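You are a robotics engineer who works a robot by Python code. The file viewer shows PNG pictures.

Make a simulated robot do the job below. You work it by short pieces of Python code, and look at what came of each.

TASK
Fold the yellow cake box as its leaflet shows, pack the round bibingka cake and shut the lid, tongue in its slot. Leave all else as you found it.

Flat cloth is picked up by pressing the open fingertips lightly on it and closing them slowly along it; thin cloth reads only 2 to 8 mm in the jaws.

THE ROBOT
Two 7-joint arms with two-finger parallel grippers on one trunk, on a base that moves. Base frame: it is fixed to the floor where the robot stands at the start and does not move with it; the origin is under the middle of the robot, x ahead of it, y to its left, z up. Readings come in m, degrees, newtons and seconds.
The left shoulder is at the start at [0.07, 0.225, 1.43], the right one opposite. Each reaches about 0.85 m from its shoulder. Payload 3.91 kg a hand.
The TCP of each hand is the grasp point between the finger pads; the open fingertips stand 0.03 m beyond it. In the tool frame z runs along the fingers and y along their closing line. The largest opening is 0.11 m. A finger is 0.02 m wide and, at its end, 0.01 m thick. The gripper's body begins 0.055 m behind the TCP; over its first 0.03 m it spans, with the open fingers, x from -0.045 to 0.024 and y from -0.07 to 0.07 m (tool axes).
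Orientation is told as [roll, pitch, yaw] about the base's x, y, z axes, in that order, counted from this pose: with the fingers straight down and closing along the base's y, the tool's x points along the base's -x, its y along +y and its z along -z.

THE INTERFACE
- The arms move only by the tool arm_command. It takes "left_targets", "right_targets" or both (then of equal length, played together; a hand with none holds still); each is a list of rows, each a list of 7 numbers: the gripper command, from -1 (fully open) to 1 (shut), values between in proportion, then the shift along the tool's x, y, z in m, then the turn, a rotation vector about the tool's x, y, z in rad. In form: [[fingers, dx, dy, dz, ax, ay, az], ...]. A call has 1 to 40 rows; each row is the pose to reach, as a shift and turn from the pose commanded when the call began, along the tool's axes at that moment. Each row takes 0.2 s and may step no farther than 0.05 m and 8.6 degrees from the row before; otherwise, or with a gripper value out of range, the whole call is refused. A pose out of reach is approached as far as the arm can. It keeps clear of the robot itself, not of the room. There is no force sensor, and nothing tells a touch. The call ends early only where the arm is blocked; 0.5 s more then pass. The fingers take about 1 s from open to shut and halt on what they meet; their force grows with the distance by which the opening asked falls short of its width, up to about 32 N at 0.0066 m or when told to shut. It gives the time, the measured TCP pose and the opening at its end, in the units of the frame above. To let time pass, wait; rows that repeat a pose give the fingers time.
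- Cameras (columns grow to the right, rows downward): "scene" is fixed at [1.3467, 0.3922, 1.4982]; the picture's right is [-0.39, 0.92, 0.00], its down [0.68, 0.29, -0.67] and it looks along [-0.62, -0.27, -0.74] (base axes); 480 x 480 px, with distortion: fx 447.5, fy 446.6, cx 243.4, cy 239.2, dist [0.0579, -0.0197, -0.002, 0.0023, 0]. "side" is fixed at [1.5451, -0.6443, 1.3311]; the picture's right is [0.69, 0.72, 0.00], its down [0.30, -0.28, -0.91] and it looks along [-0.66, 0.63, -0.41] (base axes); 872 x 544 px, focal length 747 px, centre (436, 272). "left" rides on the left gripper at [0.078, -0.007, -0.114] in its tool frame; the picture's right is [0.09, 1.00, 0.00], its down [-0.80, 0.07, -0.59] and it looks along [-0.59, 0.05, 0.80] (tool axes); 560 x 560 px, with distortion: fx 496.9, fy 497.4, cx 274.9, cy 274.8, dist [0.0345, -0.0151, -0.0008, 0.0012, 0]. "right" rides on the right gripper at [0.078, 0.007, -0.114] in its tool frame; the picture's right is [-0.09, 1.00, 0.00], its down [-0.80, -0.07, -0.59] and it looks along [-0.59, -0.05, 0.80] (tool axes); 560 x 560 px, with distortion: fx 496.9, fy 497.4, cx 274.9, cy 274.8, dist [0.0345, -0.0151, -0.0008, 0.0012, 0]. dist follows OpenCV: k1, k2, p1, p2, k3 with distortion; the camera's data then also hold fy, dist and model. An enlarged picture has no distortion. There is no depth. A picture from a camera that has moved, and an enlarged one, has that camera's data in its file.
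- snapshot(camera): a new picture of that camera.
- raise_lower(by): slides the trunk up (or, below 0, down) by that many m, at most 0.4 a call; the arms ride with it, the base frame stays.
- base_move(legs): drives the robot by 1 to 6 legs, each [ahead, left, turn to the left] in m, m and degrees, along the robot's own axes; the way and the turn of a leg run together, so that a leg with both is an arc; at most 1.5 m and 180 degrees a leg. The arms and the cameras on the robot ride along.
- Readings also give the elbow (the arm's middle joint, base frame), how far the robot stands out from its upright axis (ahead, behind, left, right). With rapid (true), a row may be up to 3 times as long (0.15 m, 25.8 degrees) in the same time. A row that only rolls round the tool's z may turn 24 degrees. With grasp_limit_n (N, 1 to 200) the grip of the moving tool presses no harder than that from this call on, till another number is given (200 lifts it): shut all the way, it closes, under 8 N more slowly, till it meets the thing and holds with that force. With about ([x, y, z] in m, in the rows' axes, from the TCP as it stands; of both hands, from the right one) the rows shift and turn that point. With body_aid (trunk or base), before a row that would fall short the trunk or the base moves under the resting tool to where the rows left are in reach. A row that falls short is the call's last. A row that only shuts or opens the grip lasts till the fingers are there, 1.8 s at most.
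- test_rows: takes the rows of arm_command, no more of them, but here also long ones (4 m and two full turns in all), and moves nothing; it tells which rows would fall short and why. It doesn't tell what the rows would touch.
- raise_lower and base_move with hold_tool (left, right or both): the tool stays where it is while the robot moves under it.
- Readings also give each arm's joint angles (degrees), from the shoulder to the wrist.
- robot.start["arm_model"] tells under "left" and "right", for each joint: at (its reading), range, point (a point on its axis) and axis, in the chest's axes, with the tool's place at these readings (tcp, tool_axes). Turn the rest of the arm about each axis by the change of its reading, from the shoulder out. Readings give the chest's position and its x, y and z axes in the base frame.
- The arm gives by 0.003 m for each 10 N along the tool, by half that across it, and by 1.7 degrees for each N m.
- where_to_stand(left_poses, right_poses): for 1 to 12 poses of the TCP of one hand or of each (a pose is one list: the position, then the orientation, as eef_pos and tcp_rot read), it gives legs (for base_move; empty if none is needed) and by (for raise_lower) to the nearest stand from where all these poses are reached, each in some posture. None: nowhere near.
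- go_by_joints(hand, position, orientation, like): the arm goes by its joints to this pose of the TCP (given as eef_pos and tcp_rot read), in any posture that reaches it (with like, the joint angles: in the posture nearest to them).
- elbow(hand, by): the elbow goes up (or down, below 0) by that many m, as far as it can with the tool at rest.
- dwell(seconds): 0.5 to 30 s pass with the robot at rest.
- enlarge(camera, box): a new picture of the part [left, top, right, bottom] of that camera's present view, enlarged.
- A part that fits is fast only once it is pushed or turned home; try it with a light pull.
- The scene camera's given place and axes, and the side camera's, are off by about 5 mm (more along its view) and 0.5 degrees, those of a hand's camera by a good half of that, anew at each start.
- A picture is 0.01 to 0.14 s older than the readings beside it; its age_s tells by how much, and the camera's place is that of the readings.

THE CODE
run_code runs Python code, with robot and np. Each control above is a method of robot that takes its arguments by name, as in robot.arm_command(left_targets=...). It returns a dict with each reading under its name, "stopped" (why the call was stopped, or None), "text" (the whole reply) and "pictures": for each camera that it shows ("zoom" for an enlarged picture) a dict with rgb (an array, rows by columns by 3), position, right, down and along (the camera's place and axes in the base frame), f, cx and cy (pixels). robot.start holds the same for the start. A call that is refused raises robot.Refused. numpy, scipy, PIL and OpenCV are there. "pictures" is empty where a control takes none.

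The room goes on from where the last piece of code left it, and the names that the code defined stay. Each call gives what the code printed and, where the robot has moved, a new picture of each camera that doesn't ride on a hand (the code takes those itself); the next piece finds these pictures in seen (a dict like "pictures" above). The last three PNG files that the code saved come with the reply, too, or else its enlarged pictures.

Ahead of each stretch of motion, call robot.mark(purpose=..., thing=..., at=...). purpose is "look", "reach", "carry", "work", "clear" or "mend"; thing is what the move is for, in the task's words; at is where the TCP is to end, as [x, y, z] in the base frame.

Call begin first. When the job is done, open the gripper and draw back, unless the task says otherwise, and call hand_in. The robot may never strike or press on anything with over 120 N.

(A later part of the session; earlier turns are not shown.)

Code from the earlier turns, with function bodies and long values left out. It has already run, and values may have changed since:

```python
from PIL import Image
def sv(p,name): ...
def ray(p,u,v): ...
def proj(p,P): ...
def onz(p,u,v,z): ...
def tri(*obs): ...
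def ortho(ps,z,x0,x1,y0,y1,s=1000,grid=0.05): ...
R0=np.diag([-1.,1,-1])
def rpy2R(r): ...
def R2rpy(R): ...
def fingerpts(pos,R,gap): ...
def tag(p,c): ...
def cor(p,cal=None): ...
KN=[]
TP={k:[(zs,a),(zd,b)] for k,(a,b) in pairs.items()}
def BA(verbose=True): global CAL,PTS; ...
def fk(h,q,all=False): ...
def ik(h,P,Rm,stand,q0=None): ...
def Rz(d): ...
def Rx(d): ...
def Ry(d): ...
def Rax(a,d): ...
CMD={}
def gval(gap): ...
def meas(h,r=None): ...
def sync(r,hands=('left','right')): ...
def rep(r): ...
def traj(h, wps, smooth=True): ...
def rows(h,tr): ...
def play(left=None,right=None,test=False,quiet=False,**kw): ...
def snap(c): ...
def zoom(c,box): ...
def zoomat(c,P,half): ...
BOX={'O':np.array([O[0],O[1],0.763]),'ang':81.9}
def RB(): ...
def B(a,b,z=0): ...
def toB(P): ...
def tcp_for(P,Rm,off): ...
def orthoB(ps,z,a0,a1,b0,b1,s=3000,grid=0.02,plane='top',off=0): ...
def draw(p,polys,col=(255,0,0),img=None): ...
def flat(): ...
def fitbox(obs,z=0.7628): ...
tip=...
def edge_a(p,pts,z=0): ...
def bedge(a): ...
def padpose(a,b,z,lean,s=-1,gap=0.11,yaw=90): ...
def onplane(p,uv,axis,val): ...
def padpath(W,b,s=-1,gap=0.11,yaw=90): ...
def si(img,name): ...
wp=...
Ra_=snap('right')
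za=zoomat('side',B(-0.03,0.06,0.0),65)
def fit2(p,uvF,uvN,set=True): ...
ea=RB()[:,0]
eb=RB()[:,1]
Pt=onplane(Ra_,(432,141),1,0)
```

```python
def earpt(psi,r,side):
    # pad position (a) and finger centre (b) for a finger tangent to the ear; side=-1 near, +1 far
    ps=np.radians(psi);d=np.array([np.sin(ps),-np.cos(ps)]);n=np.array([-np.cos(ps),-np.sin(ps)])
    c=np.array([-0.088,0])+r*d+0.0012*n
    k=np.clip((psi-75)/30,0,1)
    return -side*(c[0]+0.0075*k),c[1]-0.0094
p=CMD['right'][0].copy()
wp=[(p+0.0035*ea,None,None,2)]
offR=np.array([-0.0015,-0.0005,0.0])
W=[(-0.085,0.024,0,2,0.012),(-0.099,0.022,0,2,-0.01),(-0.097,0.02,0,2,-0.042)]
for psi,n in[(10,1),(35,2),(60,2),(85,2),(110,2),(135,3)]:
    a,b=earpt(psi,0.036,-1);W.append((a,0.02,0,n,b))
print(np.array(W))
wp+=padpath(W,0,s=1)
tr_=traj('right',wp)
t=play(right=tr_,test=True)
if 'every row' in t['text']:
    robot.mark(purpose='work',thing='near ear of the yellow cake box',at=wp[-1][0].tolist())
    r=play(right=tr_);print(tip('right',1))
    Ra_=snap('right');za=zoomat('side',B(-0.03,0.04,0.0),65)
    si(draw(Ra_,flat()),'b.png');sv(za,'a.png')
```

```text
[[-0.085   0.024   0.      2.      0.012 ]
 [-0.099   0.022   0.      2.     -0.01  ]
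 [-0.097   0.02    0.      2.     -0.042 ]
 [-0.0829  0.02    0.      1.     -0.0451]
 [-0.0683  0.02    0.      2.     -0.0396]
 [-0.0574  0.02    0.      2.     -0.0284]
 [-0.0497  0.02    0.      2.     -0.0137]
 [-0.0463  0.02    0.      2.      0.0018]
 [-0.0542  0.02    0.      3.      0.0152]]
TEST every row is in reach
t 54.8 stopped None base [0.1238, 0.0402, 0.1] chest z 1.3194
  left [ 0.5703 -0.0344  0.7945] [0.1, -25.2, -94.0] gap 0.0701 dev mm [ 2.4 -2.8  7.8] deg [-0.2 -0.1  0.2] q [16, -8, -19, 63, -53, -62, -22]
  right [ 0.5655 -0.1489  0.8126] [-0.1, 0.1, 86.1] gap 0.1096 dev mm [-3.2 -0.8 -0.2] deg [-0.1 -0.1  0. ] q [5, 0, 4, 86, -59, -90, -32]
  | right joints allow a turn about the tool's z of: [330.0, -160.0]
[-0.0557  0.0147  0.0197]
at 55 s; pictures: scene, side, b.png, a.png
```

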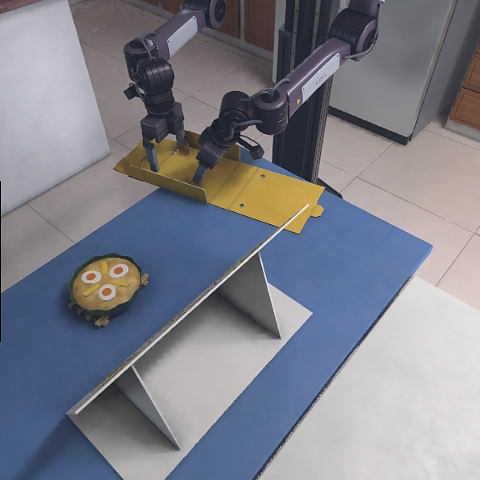

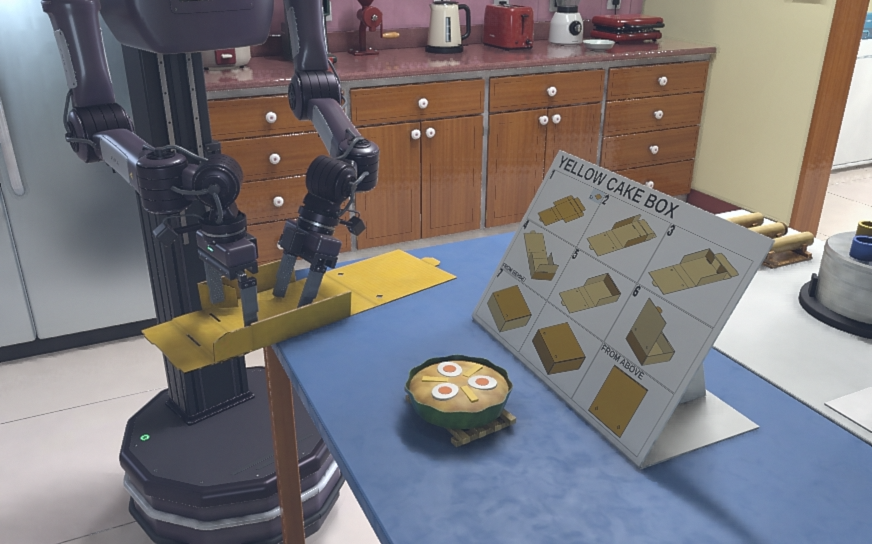

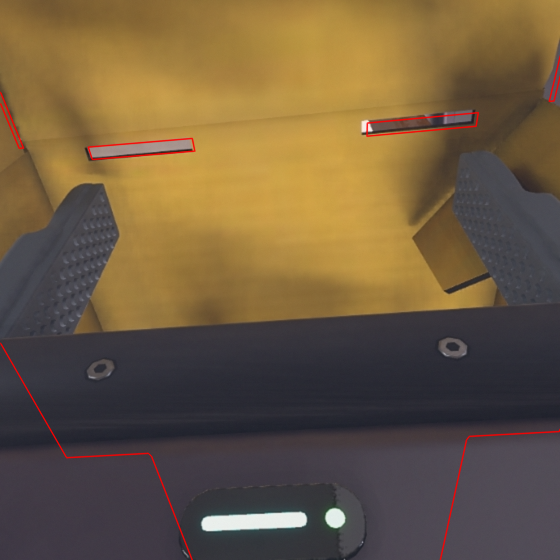

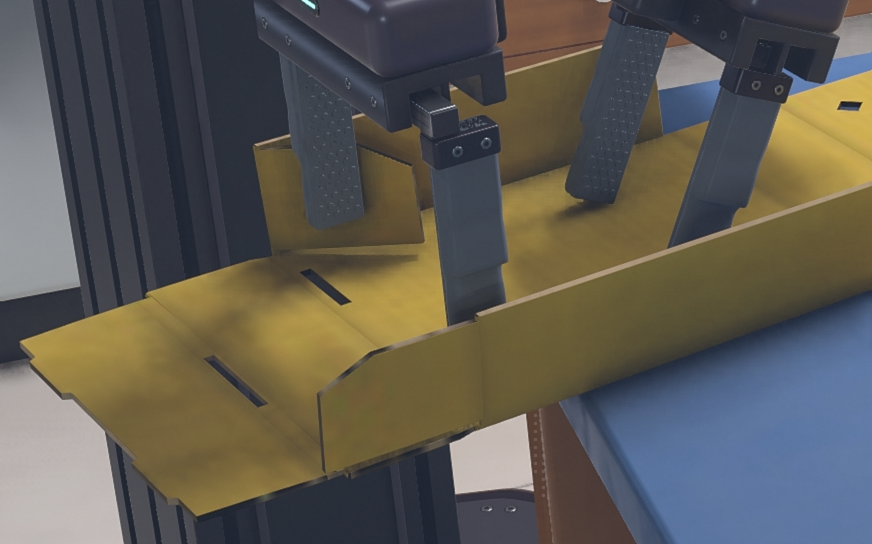

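```python
p,Rm=meas('right');KN+=[(za,(316,228),p,Rm,1,1,0.1098),(za,(364,218),p,Rm,-1,1,0.1098)]
p,Rm=meas('left');KN+=[(za,(612,203),p,Rm,1,-1,0.07),(za,(577,197),p,Rm,-1,-1,0.07)]
TP['slotN1']=[(Ra_,(362,135)),(za,(351,301))];TP['slotN2']=[(Ra_,(473,123)),(za,(310,269))]
BA()
print(PTS['slotN1'],PTS['slotN2'])
fit2(Ra_,[(89,161),(193,151)],[(362,135),(473,123)]);ea=RB()[:,0];eb=RB()[:,1]
for a,b in[((413,238),(422,242)),((447,292),(412,166))]:
    P,e=tri((cor(Ra_),*a),(cor(za),*b));print(toB(P),e)
print(onplane(za,(255,147),1,0),onplane(za,(272,252),1,0))
```

```text
rms 0.5641357301120167 w,tz,zt [0.0097 0.03   0.763 ]
scene [1.  1.9 4.4] [-0.15  0.02  0.55]
side [ 0.2 -0.1  3.2] [ 0.03  0.13 -0.19]
left [-0.5  0.9 11.3] [-0.08 -0.02  0.14]
right [-3.1  3.4  3.1] [-0.06  0.14  0.06]
[ 0.538  -0.1574  0.7645] [ 0.5017 -0.1552  0.7638]
fit [ 0.5665 -0.164  86.7703] [-0.1 -0.   0.6  0.  -0.5 -0.1  0.1  0.1]
[-0.047   0.0442  0.0072] [0.0003, 0.0003]
[-0.0507  0.0453  0.0387] [0.0001, 0.0001]
[-0.0924  0.      0.0455] [-0.09    0.      0.0002]
at 55 s; pictures: none, as the robot has not moved
```

```python
def wpt(a,b,z,n,s=-1,gap=0.11,lean=0,yaw=90):
    P,Rm=padpose(a,b,z,lean,s,gap,yaw);return (P-offR,Rm,gap,n)
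offR=np.array([-0.0015,-0.0005,0.0])
wp=[wpt(0.058,-0.035,0.021,3),wpt(0.072,-0.075,0.021,3,gap=0.07),wpt(0.099,-0.072,0.02,3,gap=0.04),wpt(0.098,-0.047,0.02,2,gap=0.036)]
tr_=traj('right',wp)
t=play(right=tr_,test=True)
if 'every row' in t['text']:
    robot.mark(purpose='reach',thing='far ear of the yellow cake box',at=wp[-1][0].tolist())
    r=play(right=tr_);print(tip('right',-1))
    Ra_=snap('right');za=zoomat('side',B(0,0.03,0.0),65);zs_=zoomat('scene',B(0,0.03,0.0),50)
    si(np.hstack([draw(Ra_,flat()),np.pad(zs_['rgb'],((0,80),(0,0),(0,0)))]),'b.png');sv(za,'a.png')
```

```text
TEST every row is in reach
t 57.5 stopped None base [0.1238, 0.0402, 0.1] chest z 1.3194
  left [ 0.5701 -0.0345  0.7945] [0.1, -25.3, -93.9] gap 0.0701 dev mm [ 2.2 -2.9  7.8] deg [-0.3 -0.1  0.3] q [16, -8, -19, 63, -53, -62, -22]
  right [ 0.6437 -0.2152  0.8121] [-0.1, 0.0, 86.7] gap 0.0358 dev mm [-1.5 -0.3 -0.7] deg [-0.  -0.1 -0.1] q [19, 7, 6, 67, -55, -84, -41]
  | right joints allow a turn about the tool's z of: [280.0, -180.0]
[ 0.0979 -0.0468  0.0193]
at 57 s; pictures: scene, side, b.png, a.png
```

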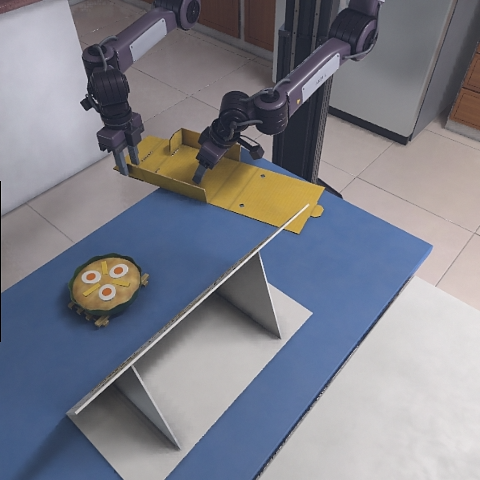

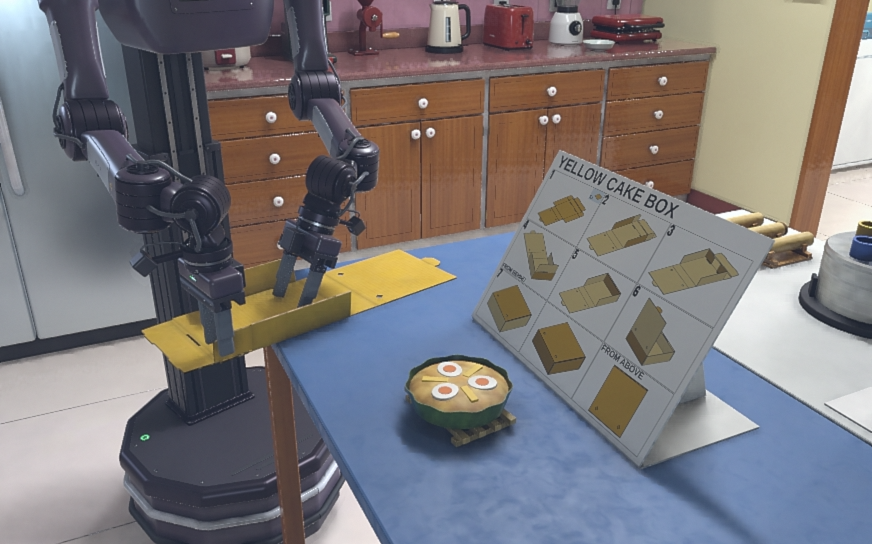

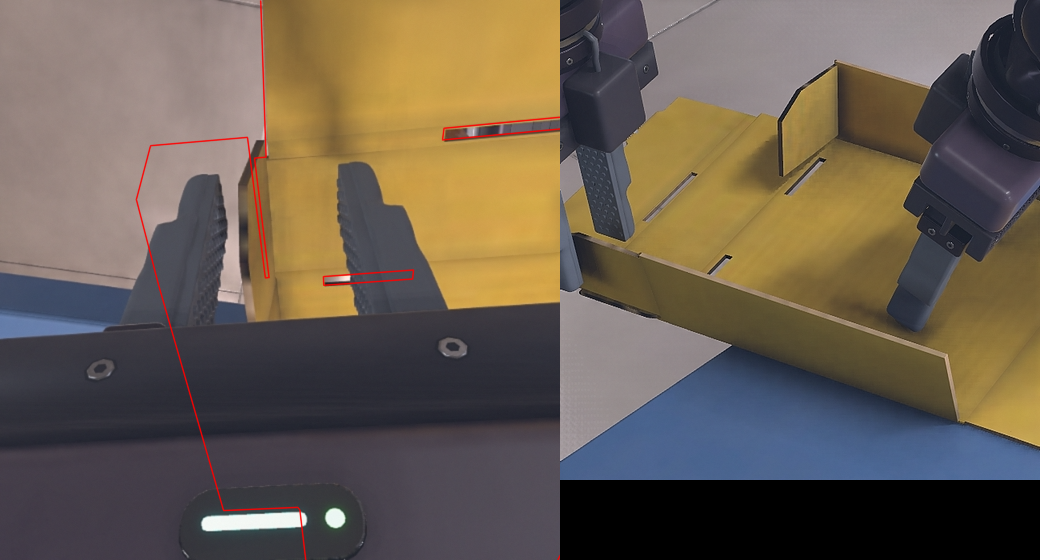

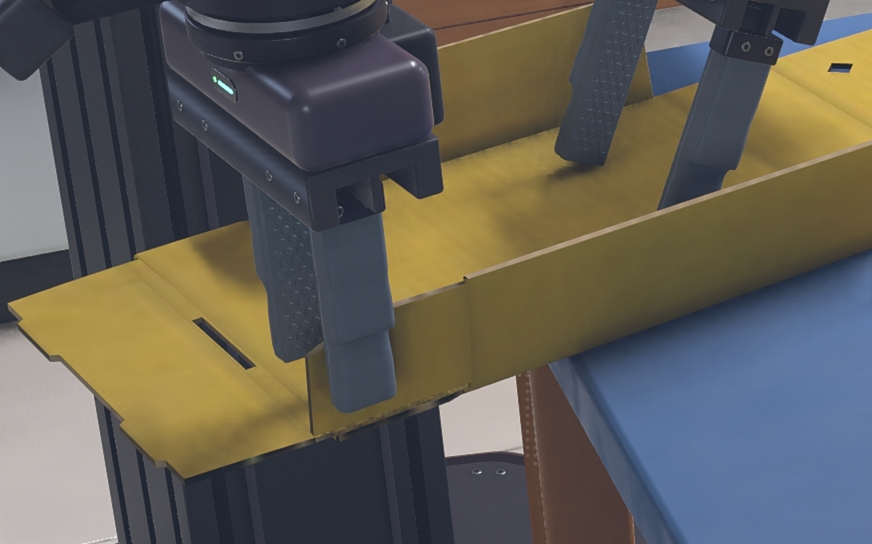

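```python
print('slot',onplane(zs_,(265,160),2,0),onplane(zs_,(230,195),2,0))
print('ear tip',onplane(zs_,(222,175),2,0.005),onplane(zs_,(222,175),2,0.008),'hinge',onplane(zs_,(278,136),2,0.0),onplane(zs_,(276,63),2,0.046),'chamfer',onplane(zs_,(220,117),2,0.039))
wp=[]
for psi,n in[(10,2),(35,2),(60,2),(85,2),(110,2),(138,3)]:
    a,b=earpt(psi,0.036,1);wp.append(wpt(a+0.001,b,0.02,n,gap=0.036))
tr_=traj('right',wp)
t=play(right=tr_,test=True)
if 'every row' in t['text']:
    robot.mark(purpose='work',thing='far ear of the yellow cake box',at=wp[-1][0].tolist())
    r=play(right=tr_);print(tip('right',-1))
    Ra_=snap('right');za=zoomat('side',B(0,0.03,0.0),65);zs_=zoomat('scene',B(0,0.03,0.0),50)
    si(np.hstack([draw(Ra_,flat()),np.pad(zs_['rgb'],((0,80),(0,0),(0,0)))]),'b.png');sv(za,'a.png')
```

```text
slot [-0.0669  0.0047  0.    ] [-0.0313  0.004   0.    ]
ear tip [-0.0394 -0.0055  0.005 ] [-0.0361 -0.003   0.008 ] hinge [-0.0894 -0.0004  0.    ] [-0.0942  0.0011  0.046 ] chamfer [-0.046  -0.0059  0.039 ]
TEST every row is in reach
t 60.3 stopped None base [0.1237, 0.0402, 0.1] chest z 1.3194
  left [ 0.5699 -0.0345  0.7945] [0.1, -25.3, -94.0] gap 0.0701 dev mm [ 2.  -2.9  7.8] deg [-0.3 -0.1  0.2] q [16, -8, -19, 63, -53, -62, -22]
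  right [ 0.6059 -0.1502  0.8116] [0.0, 0.1, 86.4] gap 0.0357 dev mm [-1.5 -1.1 -1.2] deg [-0.1  0.  -0.4] q [12, 2, 2, 78, -55, -88, -34]
  | right joints allow a turn about the tool's z of: [260.0, -200.0]
[0.0564 0.0158 0.0188]
at 60 s; pictures: scene, side, b.png, a.png
```

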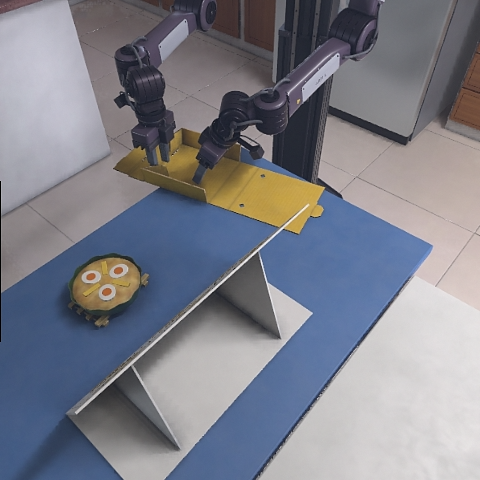

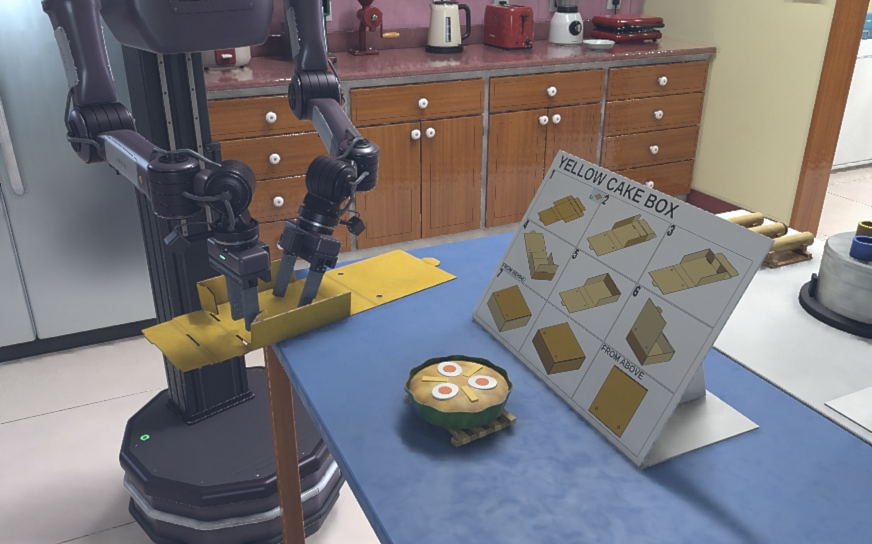

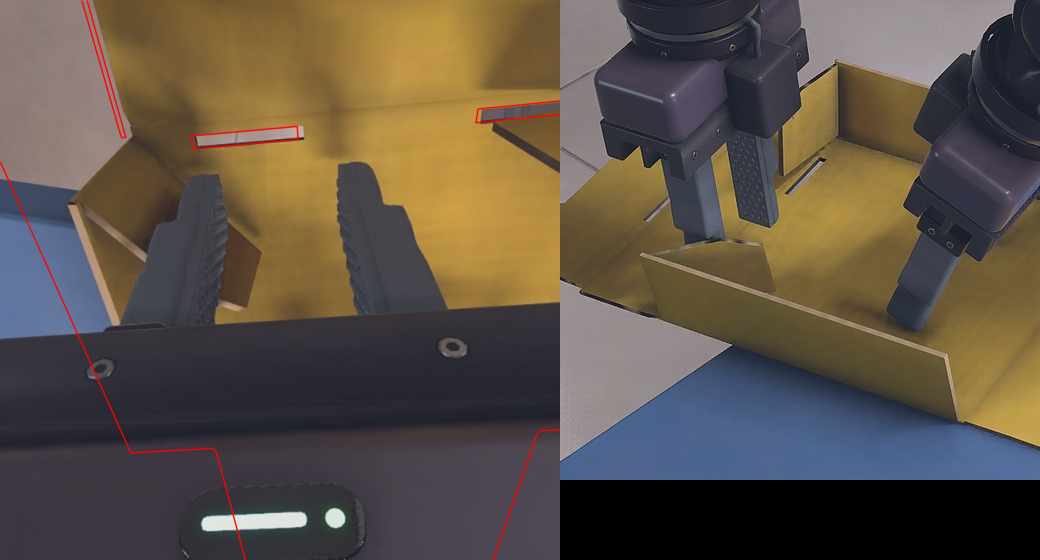

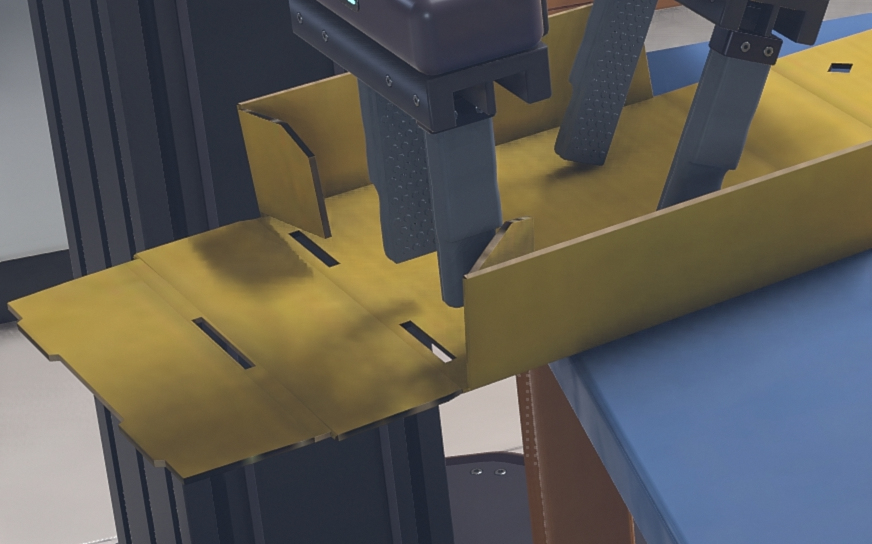

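```python
fit2(Ra_,[(198,148),(304,139)],[(481,123),(590,113)],set=False)
for nm,obs in [('near tip',[(Ra_,(493,126)),(za,(329,236)),(zs_,(222,175))]),('far tip',[(Ra_,(261,251)),(zs_,(213,290))]),('far chamfer',[(Ra_,(247,309)),(zs_,(202,244)),(za,(530,218))]),
   ('far wall top',[(Ra_,(73,205)),(zs_,(81,254)),(za,(466,276))]),('near wall top',[(zs_,(276,62)),(za,(238,106))]),('near chamfer',[(zs_,(219,117)),(za,(314,156))]),('flap corner far',[(za,(185,476)),(zs_,(0,272))]),('slot',[(Ra_,(481,123)),(za,(339,264)),(zs_,(232,195))])]:
    P,e=tri(*[(cor(p),*uv) for p,uv in obs]);print(nm,toB(P),e)
for uv in[(185,476),(9,304),(253,366),(202,318)]: print(onplane(za,uv,2,0))
```

```text
fit [ 0.5649 -0.1636 86.5141] [ 0.2 -0.   0.6 -0.   0.3  0.  -1.1  0.1]
near tip [-0.0297  0.002   0.014 ] [0.0002, 0.0002, 0.0]
far tip [0.0469 0.0449 0.0068] [0.0011, 0.0011]
far chamfer [0.0508 0.0456 0.0394] [0.0009, 0.0007, 0.0005]
far wall top [0.0906 0.     0.0465] [0.0004, 0.0005, 0.0003]
near wall top [-0.0966 -0.0005  0.0451] [0.0003, 0.0003]
near chamfer [-0.0351  0.0017  0.047 ] [0.0011, 0.0011]
flap corner far [ 0.0541 -0.0932 -0.0195] [0.0047, 0.0047]
slot [-0.0312  0.0055  0.0005] [0.0007, 0.0007, 0.0001]
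[ 0.0773 -0.1034  0.    ]
[-0.0812 -0.1038  0.    ]
[ 0.0214 -0.0538  0.    ]
[-0.0245 -0.053   0.    ]
at 60 s; pictures: none, as the robot has not moved
```

```python
BOX['O']=np.array([0.565,-0.1637,0.7628]);BOX['ang']=86.5;ea=RB()[:,0];eb=RB()[:,1]
def fpose(b,z,lam,gap,ref='T',a=0.0):
    Rm=RB()@Rx(lam)@R0
    off={'T':[0,gap/2+0.008,0.03],'P':[0,gap/2,0.03],'Q':[0,-gap/2,0.03]}[ref]
    return tcp_for(B(a,b,z),Rm,off),Rm
def fw(b,z,lam,gap,n,ref='T',a=0.0):
    P,Rm=fpose(b,z,lam,gap,ref,a);return (P-offR,Rm,gap,n)
G=0.038
wp=[wpt(0.056,-0.04,0.026,3,gap=0.036),(B(0.01,-0.14,0.062),RB()@Rx(20)@Rz(35)@R0,G,9),fw(-0.112,0.005,35,G,6),fw(-0.093,-0.021,35,G,3)]
tr_=traj('right',wp)
lift=[fw(-0.089,0.008,35,G,3),fw(-0.078,0.032,35,G,2),fw(-0.062,0.050,35,G,2),fw(-0.046,0.064,33,G,2),fw(-0.027,0.074,31,G,2),fw(0.008,0.077,28,G,3)]
full=traj('right',wp+lift+[fw(0.029,0.052,25,G,4,'P'),fw(0.027,0.037,18,0.034,3,'P'),fw(0.004,0.019,0,0.009,5,'P')])
t=play(right=full[::2][:40],test=True) if False else robot.test_rows(right_targets=rows('right',full[1::2]));print(t['text'])
```

```text
right hand would fall short: row 20, 21, 22 (row 20: the arm would meet the robot's body; short by 0.012 m and 3.0 degrees; another posture of the arm reaches the last pose; with body_aid the robot looks for a place from which the rows are in reach)
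at 60 s; pictures: scene, side
```

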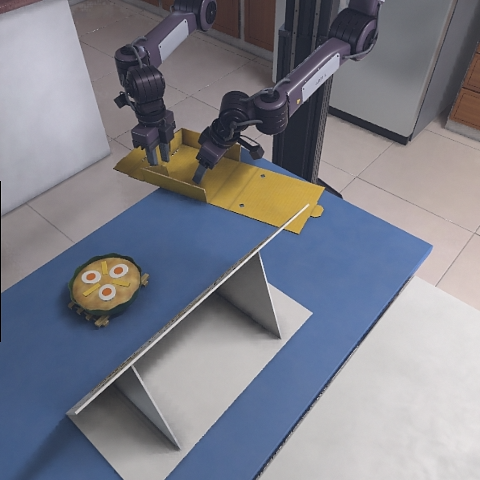

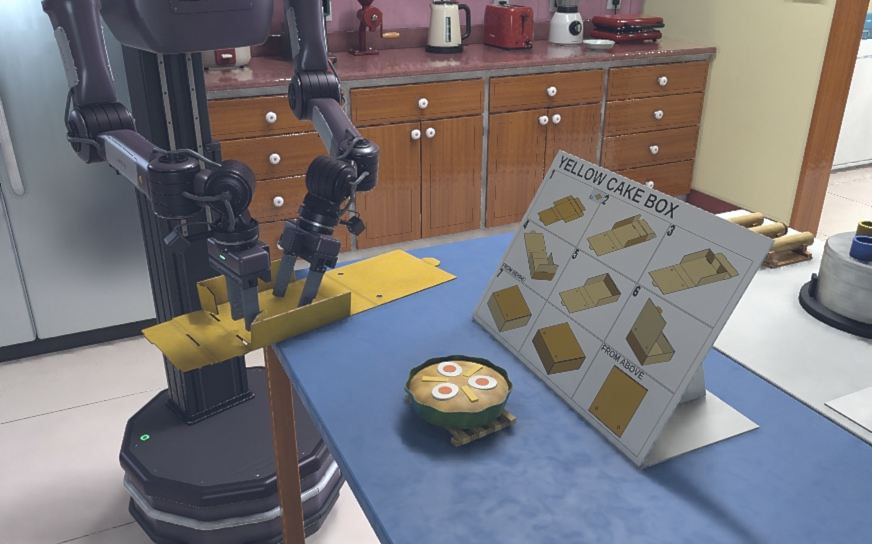

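```python
PIT=-10
def fpose(b,z,lam,gap,ref='T',a=0.0):
    Rm=RB()@Rx(lam)@Ry(PIT)@R0
    off={'T':[0.004,gap/2+0.008,0.03],'P':[0.007,gap/2,0.03],'Q':[0.007,-gap/2,0.03]}[ref]
    return tcp_for(B(a-0.005,b,z),Rm,off),Rm
wp=[wpt(0.056,-0.04,0.026,3,gap=0.036),(B(0.0,-0.14,0.062),RB()@Rx(20)@Ry(-5)@Rz(35)@R0,G,9),fw(-0.112,0.005,35,G,6),fw(-0.093,-0.021,35,G,3)]
tr_=traj('right',wp)
lift=[fw(-0.089,0.008,35,G,3),fw(-0.078,0.032,35,G,2),fw(-0.062,0.050,35,G,2),fw(-0.046,0.064,33,G,2),fw(-0.027,0.074,31,G,2),fw(0.008,0.077,28,G,3)]
full=traj('right',wp+lift+[fw(0.029,0.052,25,G,4,'P'),fw(0.027,0.037,18,0.034,3,'P'),fw(0.004,0.019,0,0.009,5,'P')])
t=robot.test_rows(right_targets=rows('right',full[1::2]));print(t['text'])
for P,Rm,g in tr_: print([toB(P+Rm@np.array([0,s*(g/2+0.005),0.03])).round(3) for s in(1,-1)])
```

```text
right hand would fall short: row 17, 18, 19, 20, 21, 22, 23 (row 17: the arm would meet the robot's body; short by 0.008 m and 1.0 degrees; another posture of the arm reaches the last pose; with body_aid the robot looks for a place from which the rows are in reach)
[array([0.018, 0.002, 0.022]), array([0.064, 0.002, 0.022])]
[array([ 0.018, -0.02 ,  0.024]), array([ 0.064, -0.02 ,  0.024])]
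[array([ 0.016, -0.039,  0.026]), array([ 0.062, -0.039,  0.026])]
[array([ 0.014, -0.053,  0.027]), array([ 0.06 , -0.054,  0.027])]
[array([ 0.01 , -0.066,  0.028]), array([ 0.056, -0.07 ,  0.028])]
[array([ 0.005, -0.077,  0.03 ]), array([ 0.051, -0.085,  0.029])]
[array([-0.   , -0.086,  0.031]), array([ 0.045, -0.1  ,  0.029])]
[array([-0.005, -0.094,  0.033]), array([ 0.038, -0.114,  0.029])]
[array([-0.008, -0.101,  0.034]), array([ 0.031, -0.126,  0.029])]
[array([-0.011, -0.106,  0.036]), array([ 0.025, -0.136,  0.029])]
[array([-0.012, -0.109,  0.038]), array([ 0.02 , -0.144,  0.029])]
[array([-0.011, -0.111,  0.04 ]), array([ 0.016, -0.149,  0.028])]
[array([-0.009, -0.111,  0.039]), array([ 0.013, -0.151,  0.025])]
[array([-0.007, -0.112,  0.035]), array([ 0.01 , -0.153,  0.018])]
[array([-0.005, -0.112,  0.029]), array([ 0.006, -0.154,  0.008])]
[array([-0.002, -0.113,  0.021]), array([ 0.003, -0.154, -0.003])]
[array([-0.   , -0.114,  0.013]), array([ 0.001, -0.154, -0.014])]
[array([ 0.   , -0.114,  0.004]), array([ 0.   , -0.154, -0.024])]
[array([ 0.   , -0.11 , -0.006]), array([ 0.   , -0.149, -0.034])]
[array([ 0.   , -0.101, -0.016]), array([ 0.   , -0.14 , -0.044])]
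[array([ 0.   , -0.095, -0.022]), array([ 0.   , -0.135, -0.05 ])]
at 60 s; pictures: scene, side
```

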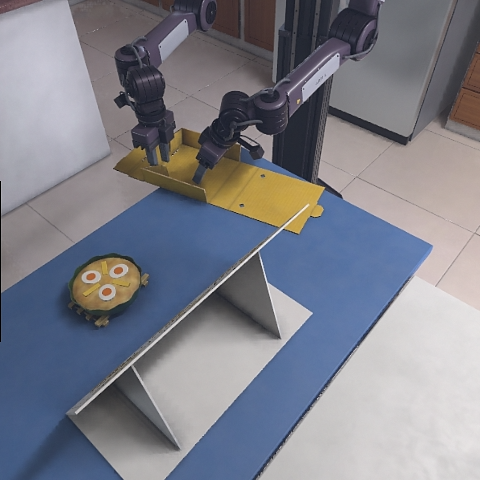

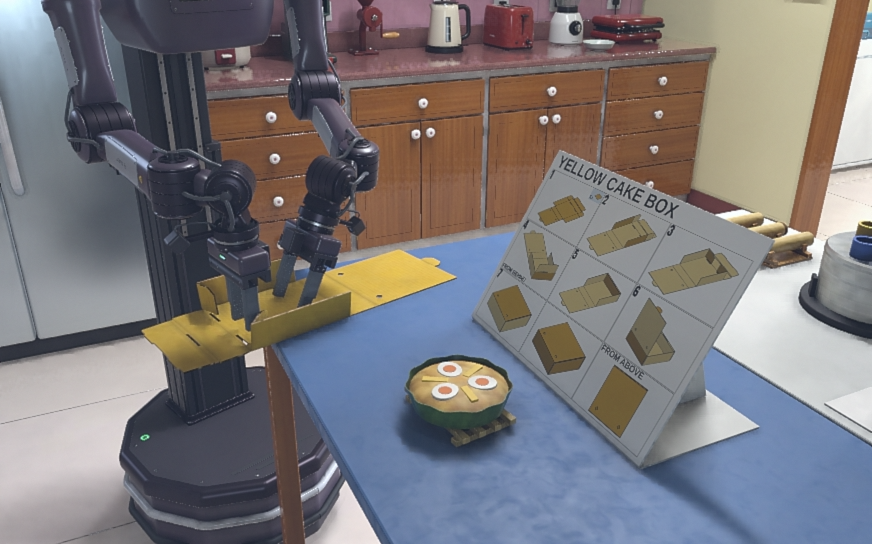

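```python
def fpose(b,z,lam,gap,ref='T',a=0.0):
    Rm=RB()@Rx(lam)@Ry(PIT)@Rz(YAW)@R0;s=1 if YAW==0 else -1
    xo=-s*np.sign(PIT)*0.006
    off={'T':[xo,s*(gap/2+0.008),0.03],'P':[xo,s*gap/2,0.03],'Q':[xo,-s*gap/2,0.03]}[ref]
    return tcp_for(B(a+np.sign(PIT)*0.005,b,z),Rm,off),Rm
def frontplan():
    wp=[wpt(0.056,-0.04,0.026,3,gap=0.036),(B(0.0,-0.14,0.062),RB()@Rx(20)@Ry(PIT/2)@Rz(35 if YAW==0 else 145)@R0,G,9),fw(-0.114,0.005,35,G,6),fw(-0.095,-0.023,35,G,3)]
    lift=[fw(-0.089,0.008,35,G,3),fw(-0.078,0.032,35,G,2),fw(-0.062,0.050,35,G,2),fw(-0.046,0.064,33,G,2),fw(-0.027,0.074,31,G,2),fw(0.008,0.077,28,G,3)]
    return wp,lift,[fw(0.029,0.052,25,G,4,'P'),fw(0.027,0.037,18,0.034,3,'P'),fw(0.004,0.019,0,0.009,5,'P')]
for YAW,PIT in[(0,-20),(0,6),(180,0),(180,-10)]:
    a_,b_,c_=frontplan();full=traj('right',a_+b_+c_)
    print(YAW,PIT,robot.test_rows(right_targets=rows('right',full[1::2]+[full[-1]]))['text'])
```

```text
0 -20 right hand would fall short: row 13, 14, 15, 16, 17, 18, 19, 20, 21, 22, 23, 24 (row 13: the arm would meet the robot's body; short by 0.009 m and 0.0 degrees; another posture of the arm reaches the last pose; with body_aid the robot looks for a place from which the rows are in reach)
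0 6 every row is in reach
180 0 right hand would fall short: row 15, 16, 17, 18, 19, 20, 21, 22, 23, 24 (row 15: the arm would meet the robot's body; short by 0.014 m and 1.0 degrees; another posture of the arm reaches the last pose; with body_aid the robot looks for a place from which the rows are in reach)
180 -10 right hand would fall short: row 15, 16, 17, 18, 19, 20, 21, 22, 23, 24 (row 15: the arm would meet the robot's body; short by 0.022 m and 2.0 degrees; another posture of the arm reaches the last pose; with body_aid the robot looks for a place from which the rows are in reach)
at 60 s; pictures: scene, side
```

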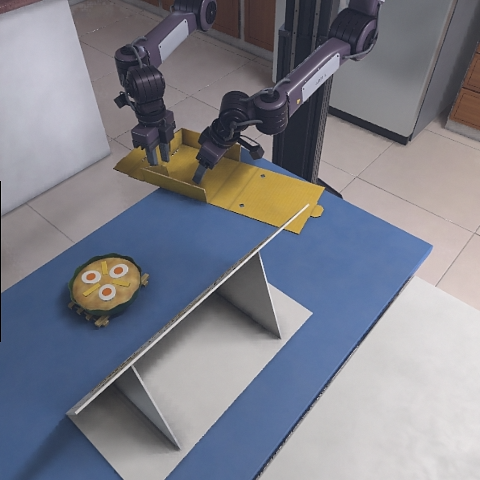

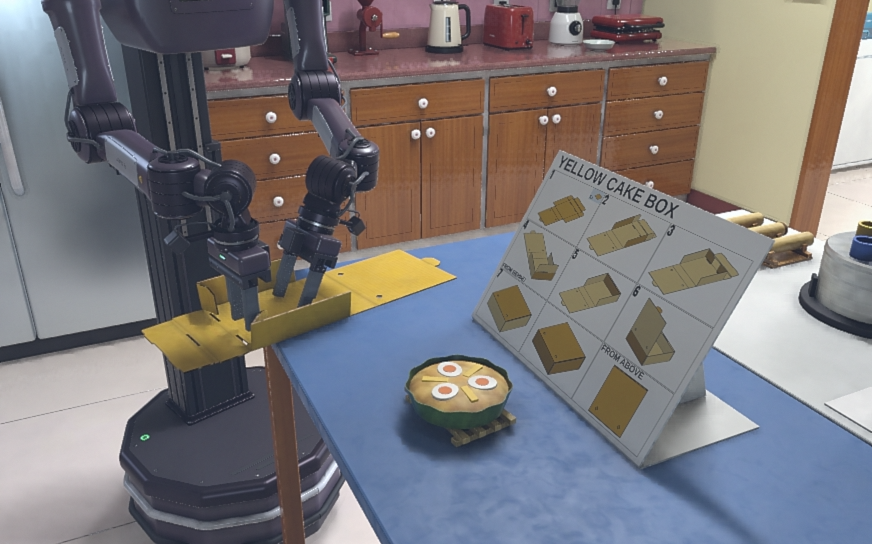

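```python
YAW,PIT=0,6
offR=np.array([-0.001,-0.0005,0.0])
a_,b_,c_=frontplan()
robot.mark(purpose='reach',thing='front wall of the yellow cake box',at=a_[-1][0].tolist())
r=play(right=traj('right',a_))
Ra_=snap('right');za=zoomat('side',B(0,-0.03,0.02),75);zs_=zoomat('scene',B(0,0.0,0.0),50)
si(np.hstack([draw(Ra_,flat()),np.pad(zs_['rgb'],((0,80),(0,0),(0,0)))]),'b.png');sv(za,'a.png')
```

```text
t 65.3 stopped None base [0.1238, 0.0402, 0.1] chest z 1.3202
  left [ 0.5698 -0.0346  0.7945] [0.0, -25.3, -94.2] gap 0.0701 dev mm [ 1.9 -3.   7.8] deg [-0.3  0.  -0. ] q [16, -8, -19, 63, -53, -62, -22]
  right [ 0.5588 -0.2992  0.7474] [35.1, 5.1, -0.2] gap 0.0377 dev mm [-1.1 -1.5 -1.9] deg [-0.   0.2 -0.1] q [24, -2, 57, 54, -16, -97, -31]
  | right joints allow a turn about the tool's z of: [10.0, -200.0]
at 65 s; pictures: scene, side, b.png, a.png
```

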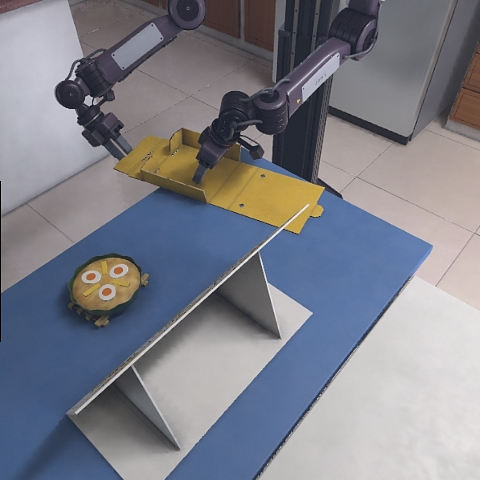

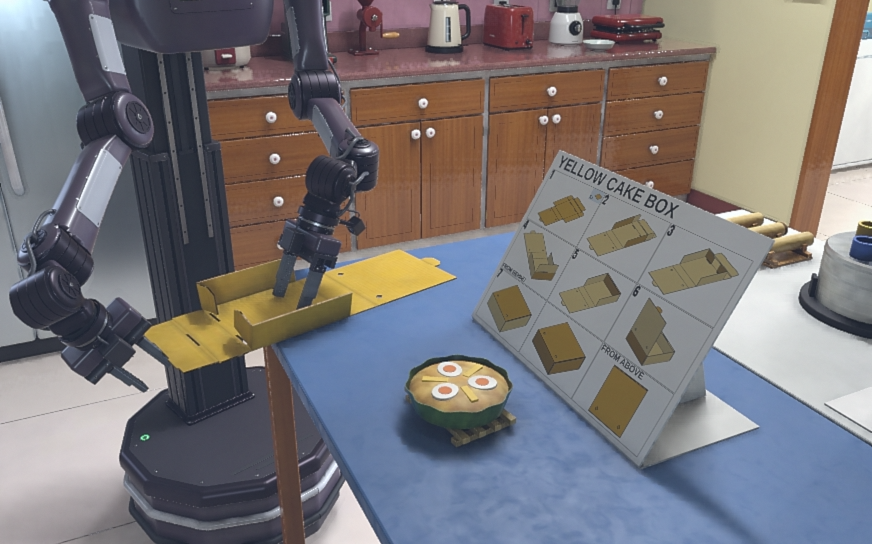

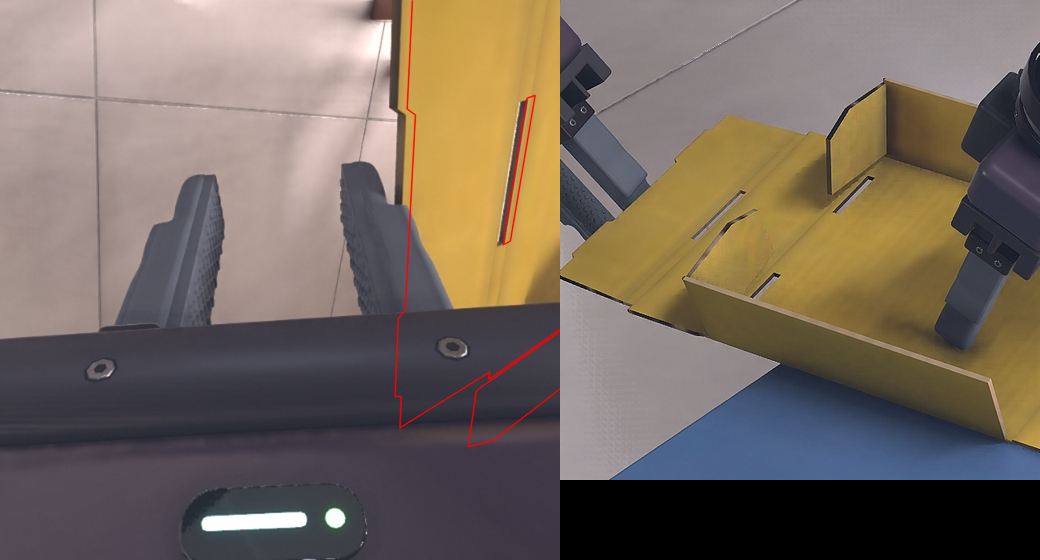

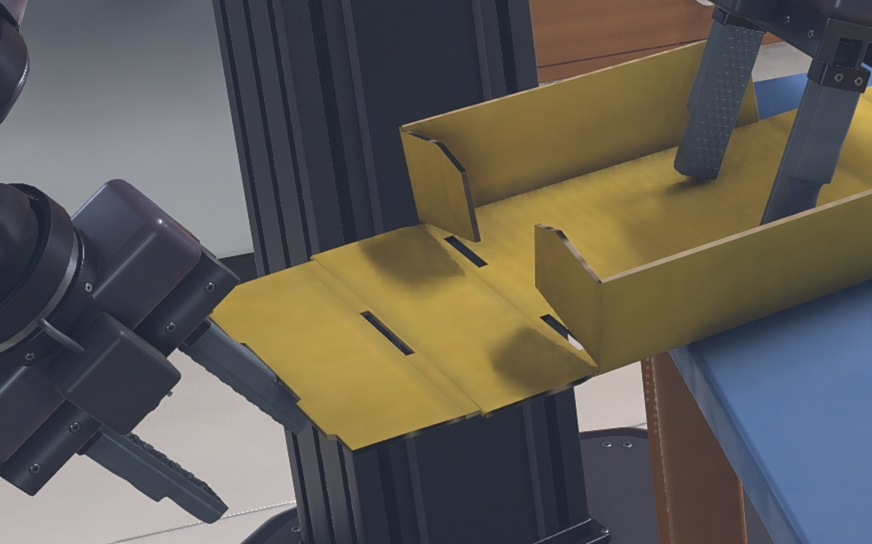

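```python
for nm,obs in [('far chamfer',[(zs_,(196,211)),(za,(538,226))]),('far wall top',[(zs_,(125,278)),(za,(601,282))]),('near wall top',[(zs_,(324,80)),(za,(401,128))])]:
    P,e=tri(*[(cor(p),*uv) for p,uv in obs]);print(nm,toB(P),e)
t=play(right=traj('right',b_+c_),test=True)
if 'every row' in t['text']:
    robot.mark(purpose='work',thing='front wall of the yellow cake box',at=b_[-1][0].tolist())
    r=play(right=traj('right',b_[:-1]+[fw(-0.005,0.076,29,G,2)]))
    Ra_=snap('right');za=zoomat('side',B(0,0.0,0.04),65);zs_=zoomat('scene',B(0,0.0,0.03),50)
    si(np.hstack([draw(Ra_,flat()),np.pad(zs_['rgb'],((0,80),(0,0),(0,0)))]),'b.png');sv(za,'a.png')
```

```text
far chamfer [0.0352 0.0019 0.0461] [0.0001, 0.0001]
far wall top [ 0.0954 -0.0003  0.0452] [0.0001, 0.0001]
near wall top [-0.0951 -0.0009  0.0455] [0.0001, 0.0001]
TEST every row is in reach
t 69.1 stopped None base [0.1238, 0.0402, 0.1] chest z 1.3208
  left [ 0.5696 -0.0345  0.7944] [0.0, -25.3, -94.2] gap 0.0701 dev mm [ 1.7 -2.9  7.7] deg [-0.3  0.  -0. ] q [16, -8, -19, 62, -53, -62, -23]
  right [ 0.5635 -0.2076  0.8517] [29.4, 5.1, -0.4] gap 0.0376 dev mm [-2.  -1.  -0.7] deg [ 0.3 -0.1  0.2] q [11, -10, 22, 86, 38, -111, -55]
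  | right joints allow a turn about the tool's z of: [0.0, 0.0]
at 69 s; pictures: scene, side, b.png, a.png
```

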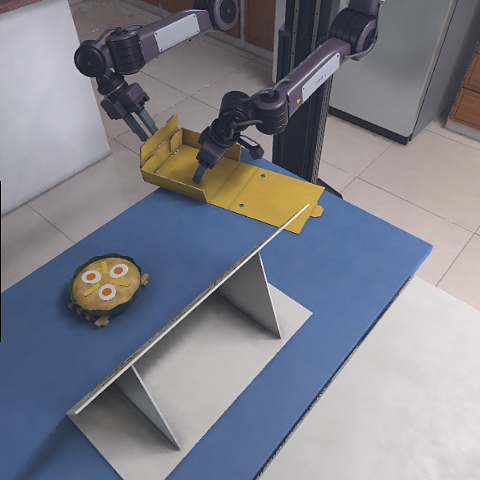

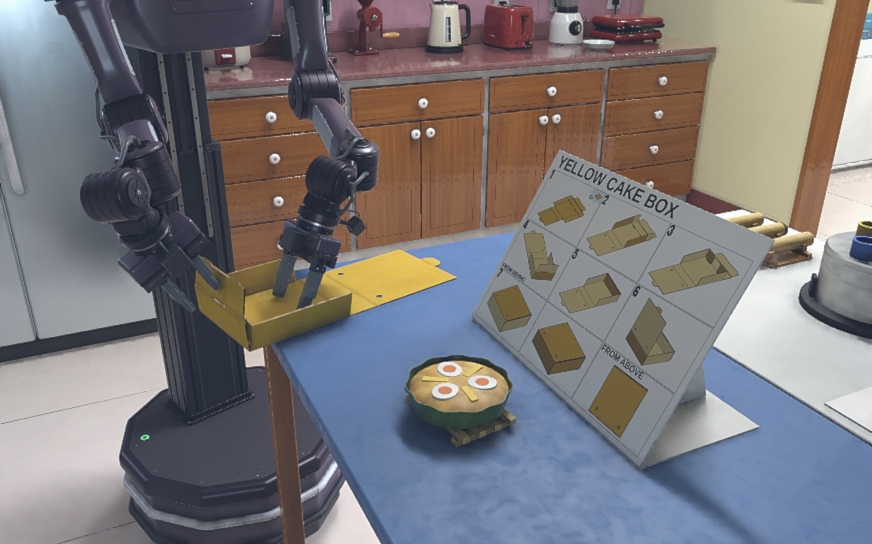

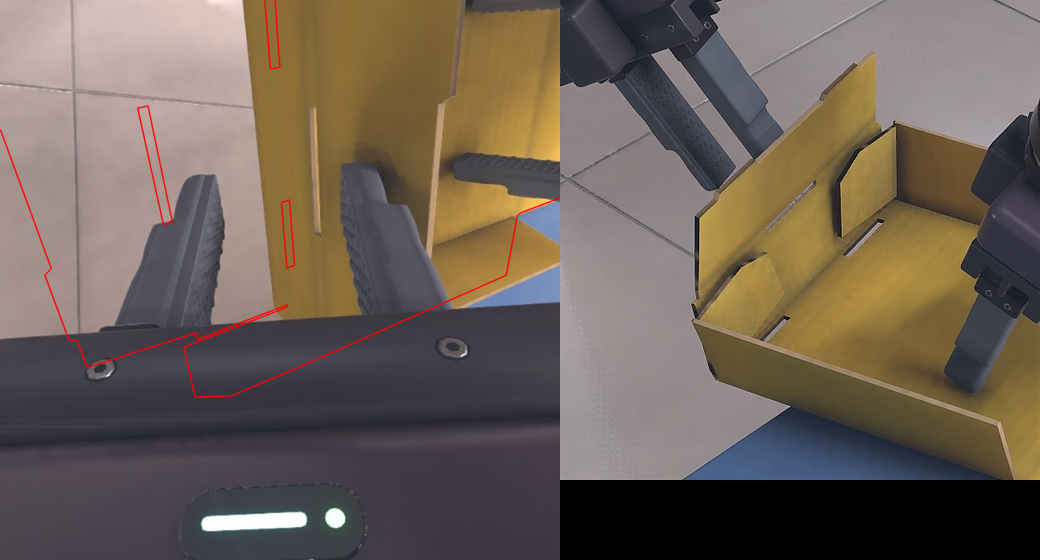

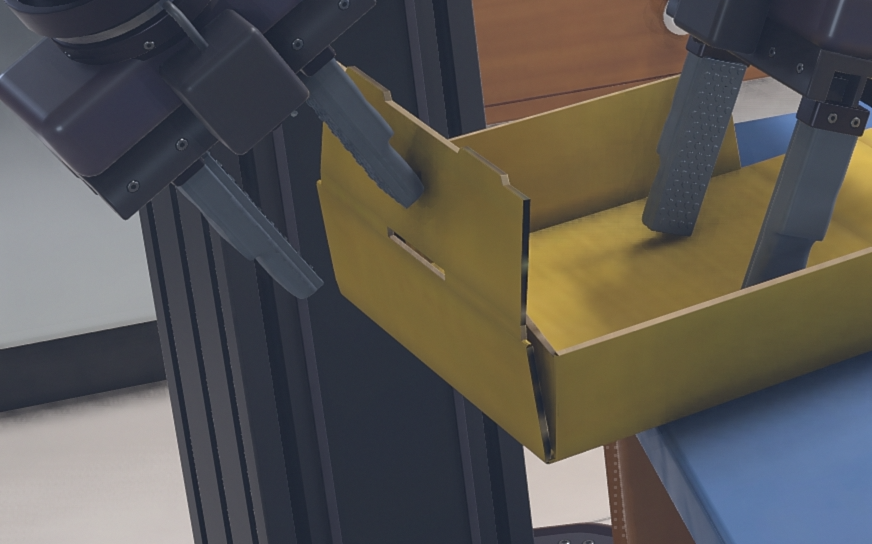

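```python
offR=np.array([-0.0015,-0.001,0.0])
wp=[fw(0.010,0.077,28,G,2),fw(0.026,0.069,27,G,2),fw(0.029,0.052,25,G,3,'P')]
robot.mark(purpose='work',thing='inner flap of the front wall',at=c_[-1][0].tolist())
r=play(right=traj('right',wp));print(tip('right',1),tip('right',-1))
def look3(P,hs=60,hc=45,h='right'):
    global Ra_,za,zs_
    Ra_=snap(h);za=zoomat('side',P,hs);zs_=zoomat('scene',P,hc)
    si(np.hstack([Ra_['rgb'],np.pad(zs_['rgb'],((0,80),(0,0),(0,0)))]),'b.png');sv(za,'a.png')
look3(B(0,0.02,0.035))
```

```text
t 71.4 stopped None base [0.1238, 0.0401, 0.1] chest z 1.3212
  left [ 0.5696 -0.0344  0.7945] [0.1, -25.2, -94.0] gap 0.0701 dev mm [ 1.7 -2.8  7.8] deg [-0.2 -0.1  0.2] q [16, -8, -19, 62, -53, -62, -23]
  right [ 0.5667 -0.169   0.8375] [25.4, 5.4, -1.0] gap 0.0372 dev mm [-1.9 -5.1  3.1] deg [ 0.3 -0.  -0.1] q [10, -10, 11, 84, 52, -106, -59]
  | right joints allow a turn about the tool's z of: [0.0, 0.0]
[-0.0011  0.0244  0.0557] [-0.0011 -0.0093  0.0398]
at 71 s; pictures: scene, side, b.png, a.png
```

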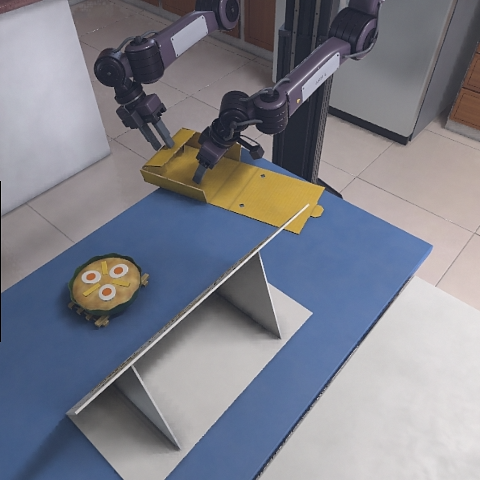

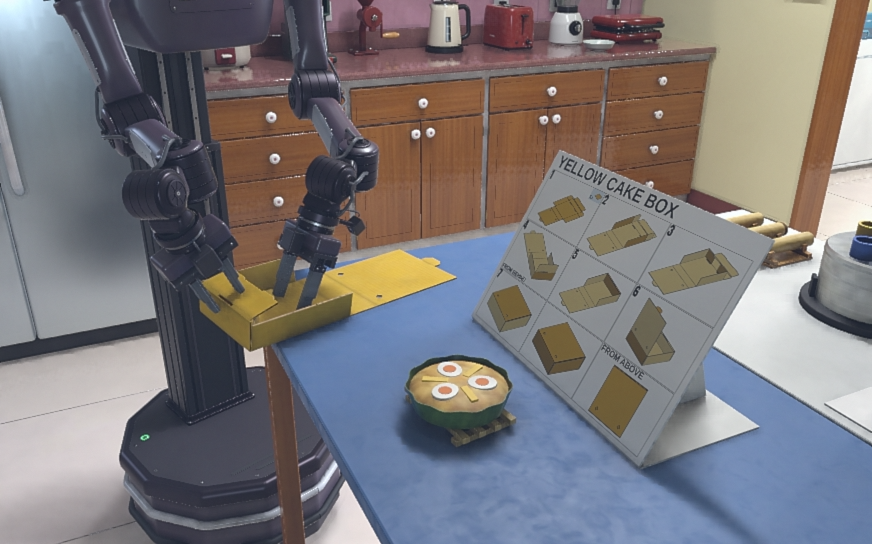

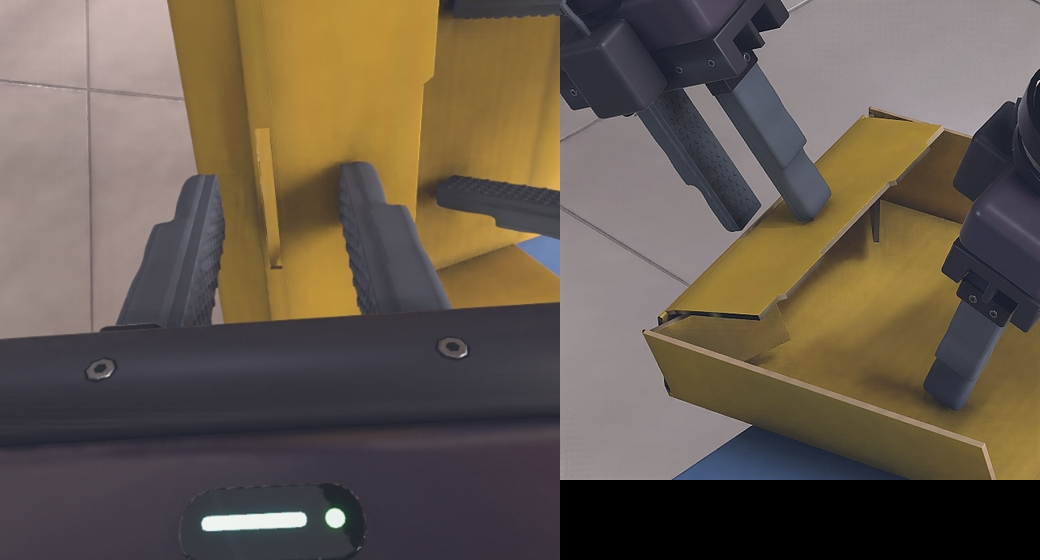

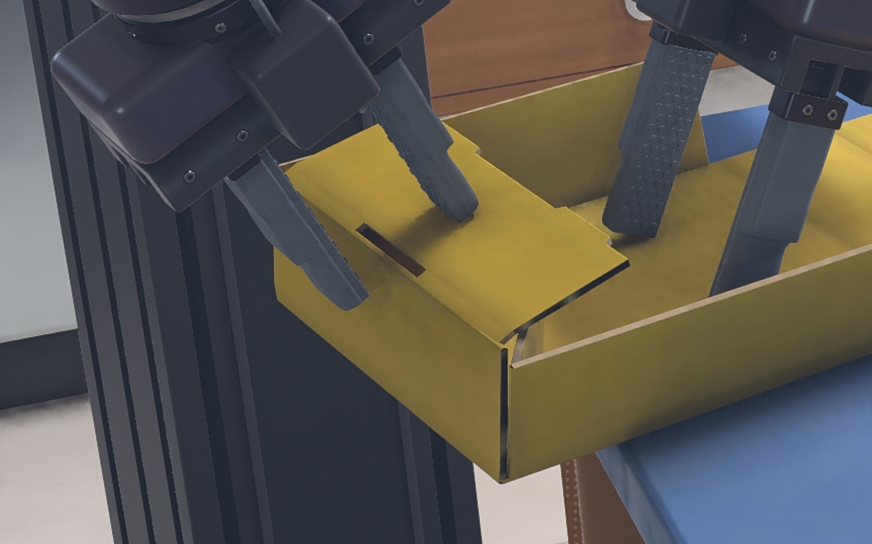

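```python
def T3(nm,*obs):
    P,e=tri(*[(cor(p),*uv) for p,uv in obs]);print(nm,toB(P),e);return toB(P)
def onsphere(p,uv,C,r):
    o,d=ray(cor(p),*uv);o=toB(o)-np.array(C);d=RB().T@d;b=o@d;D=b*b-(o@o-r*r)
    return [np.array(C)+o+d*(-b+s*np.sqrt(max(D,0))) for s in(-1,1)]
T3('far wall top',(zs_,(85,331)),(za,(512,367)))
T3('flap far corner',(zs_,(199,317)),(za,(627,260)))
T3('front wall top far',(zs_,(99,316)),(za,(503,346)))
T3('slot near end',(Ra_,(262,129)),(za,(361,227)));T3('slot far end',(Ra_,(276,268)),(za,(421,272)))
print('near ear tip',onsphere(zs_,(318,241),(-0.0865,0,0.003),0.059))
print('far ear tip',onsphere(zs_,(230,340),(0.0865,0,0.003),0.059))
print('near wall top',onsphere(zs_,(311,109),(-0.0855,0,0),0.0465))
z2=zoomat('scene',B(0,0.02,0.035),30);sv(z2,'c.png')
```

```text
far wall top [ 0.096  -0.0003  0.0451] [0.0001, 0.0001]
flap far corner [0.0795 0.0524 0.0602] [0.0005, 0.0005]
front wall top far [0.087  0.0016 0.0482] [0.0003, 0.0003]
slot near end [-0.0241  0.0042  0.0488] [0.0004, 0.0004]
slot far end [0.0223 0.0041 0.0492] [0.0004, 0.0004]
near ear tip [array([-0.0404,  0.0351,  0.0141]), array([-0.1097, -0.015 , -0.0491])]
far ear tip [array([0.0455, 0.04  , 0.0171]), array([0.0413, 0.0367, 0.0128])]
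near wall top [array([-0.0976, -0.0001,  0.0449]), array([-0.12  , -0.0162,  0.0266])]
at 71 s; pictures: c.png
```

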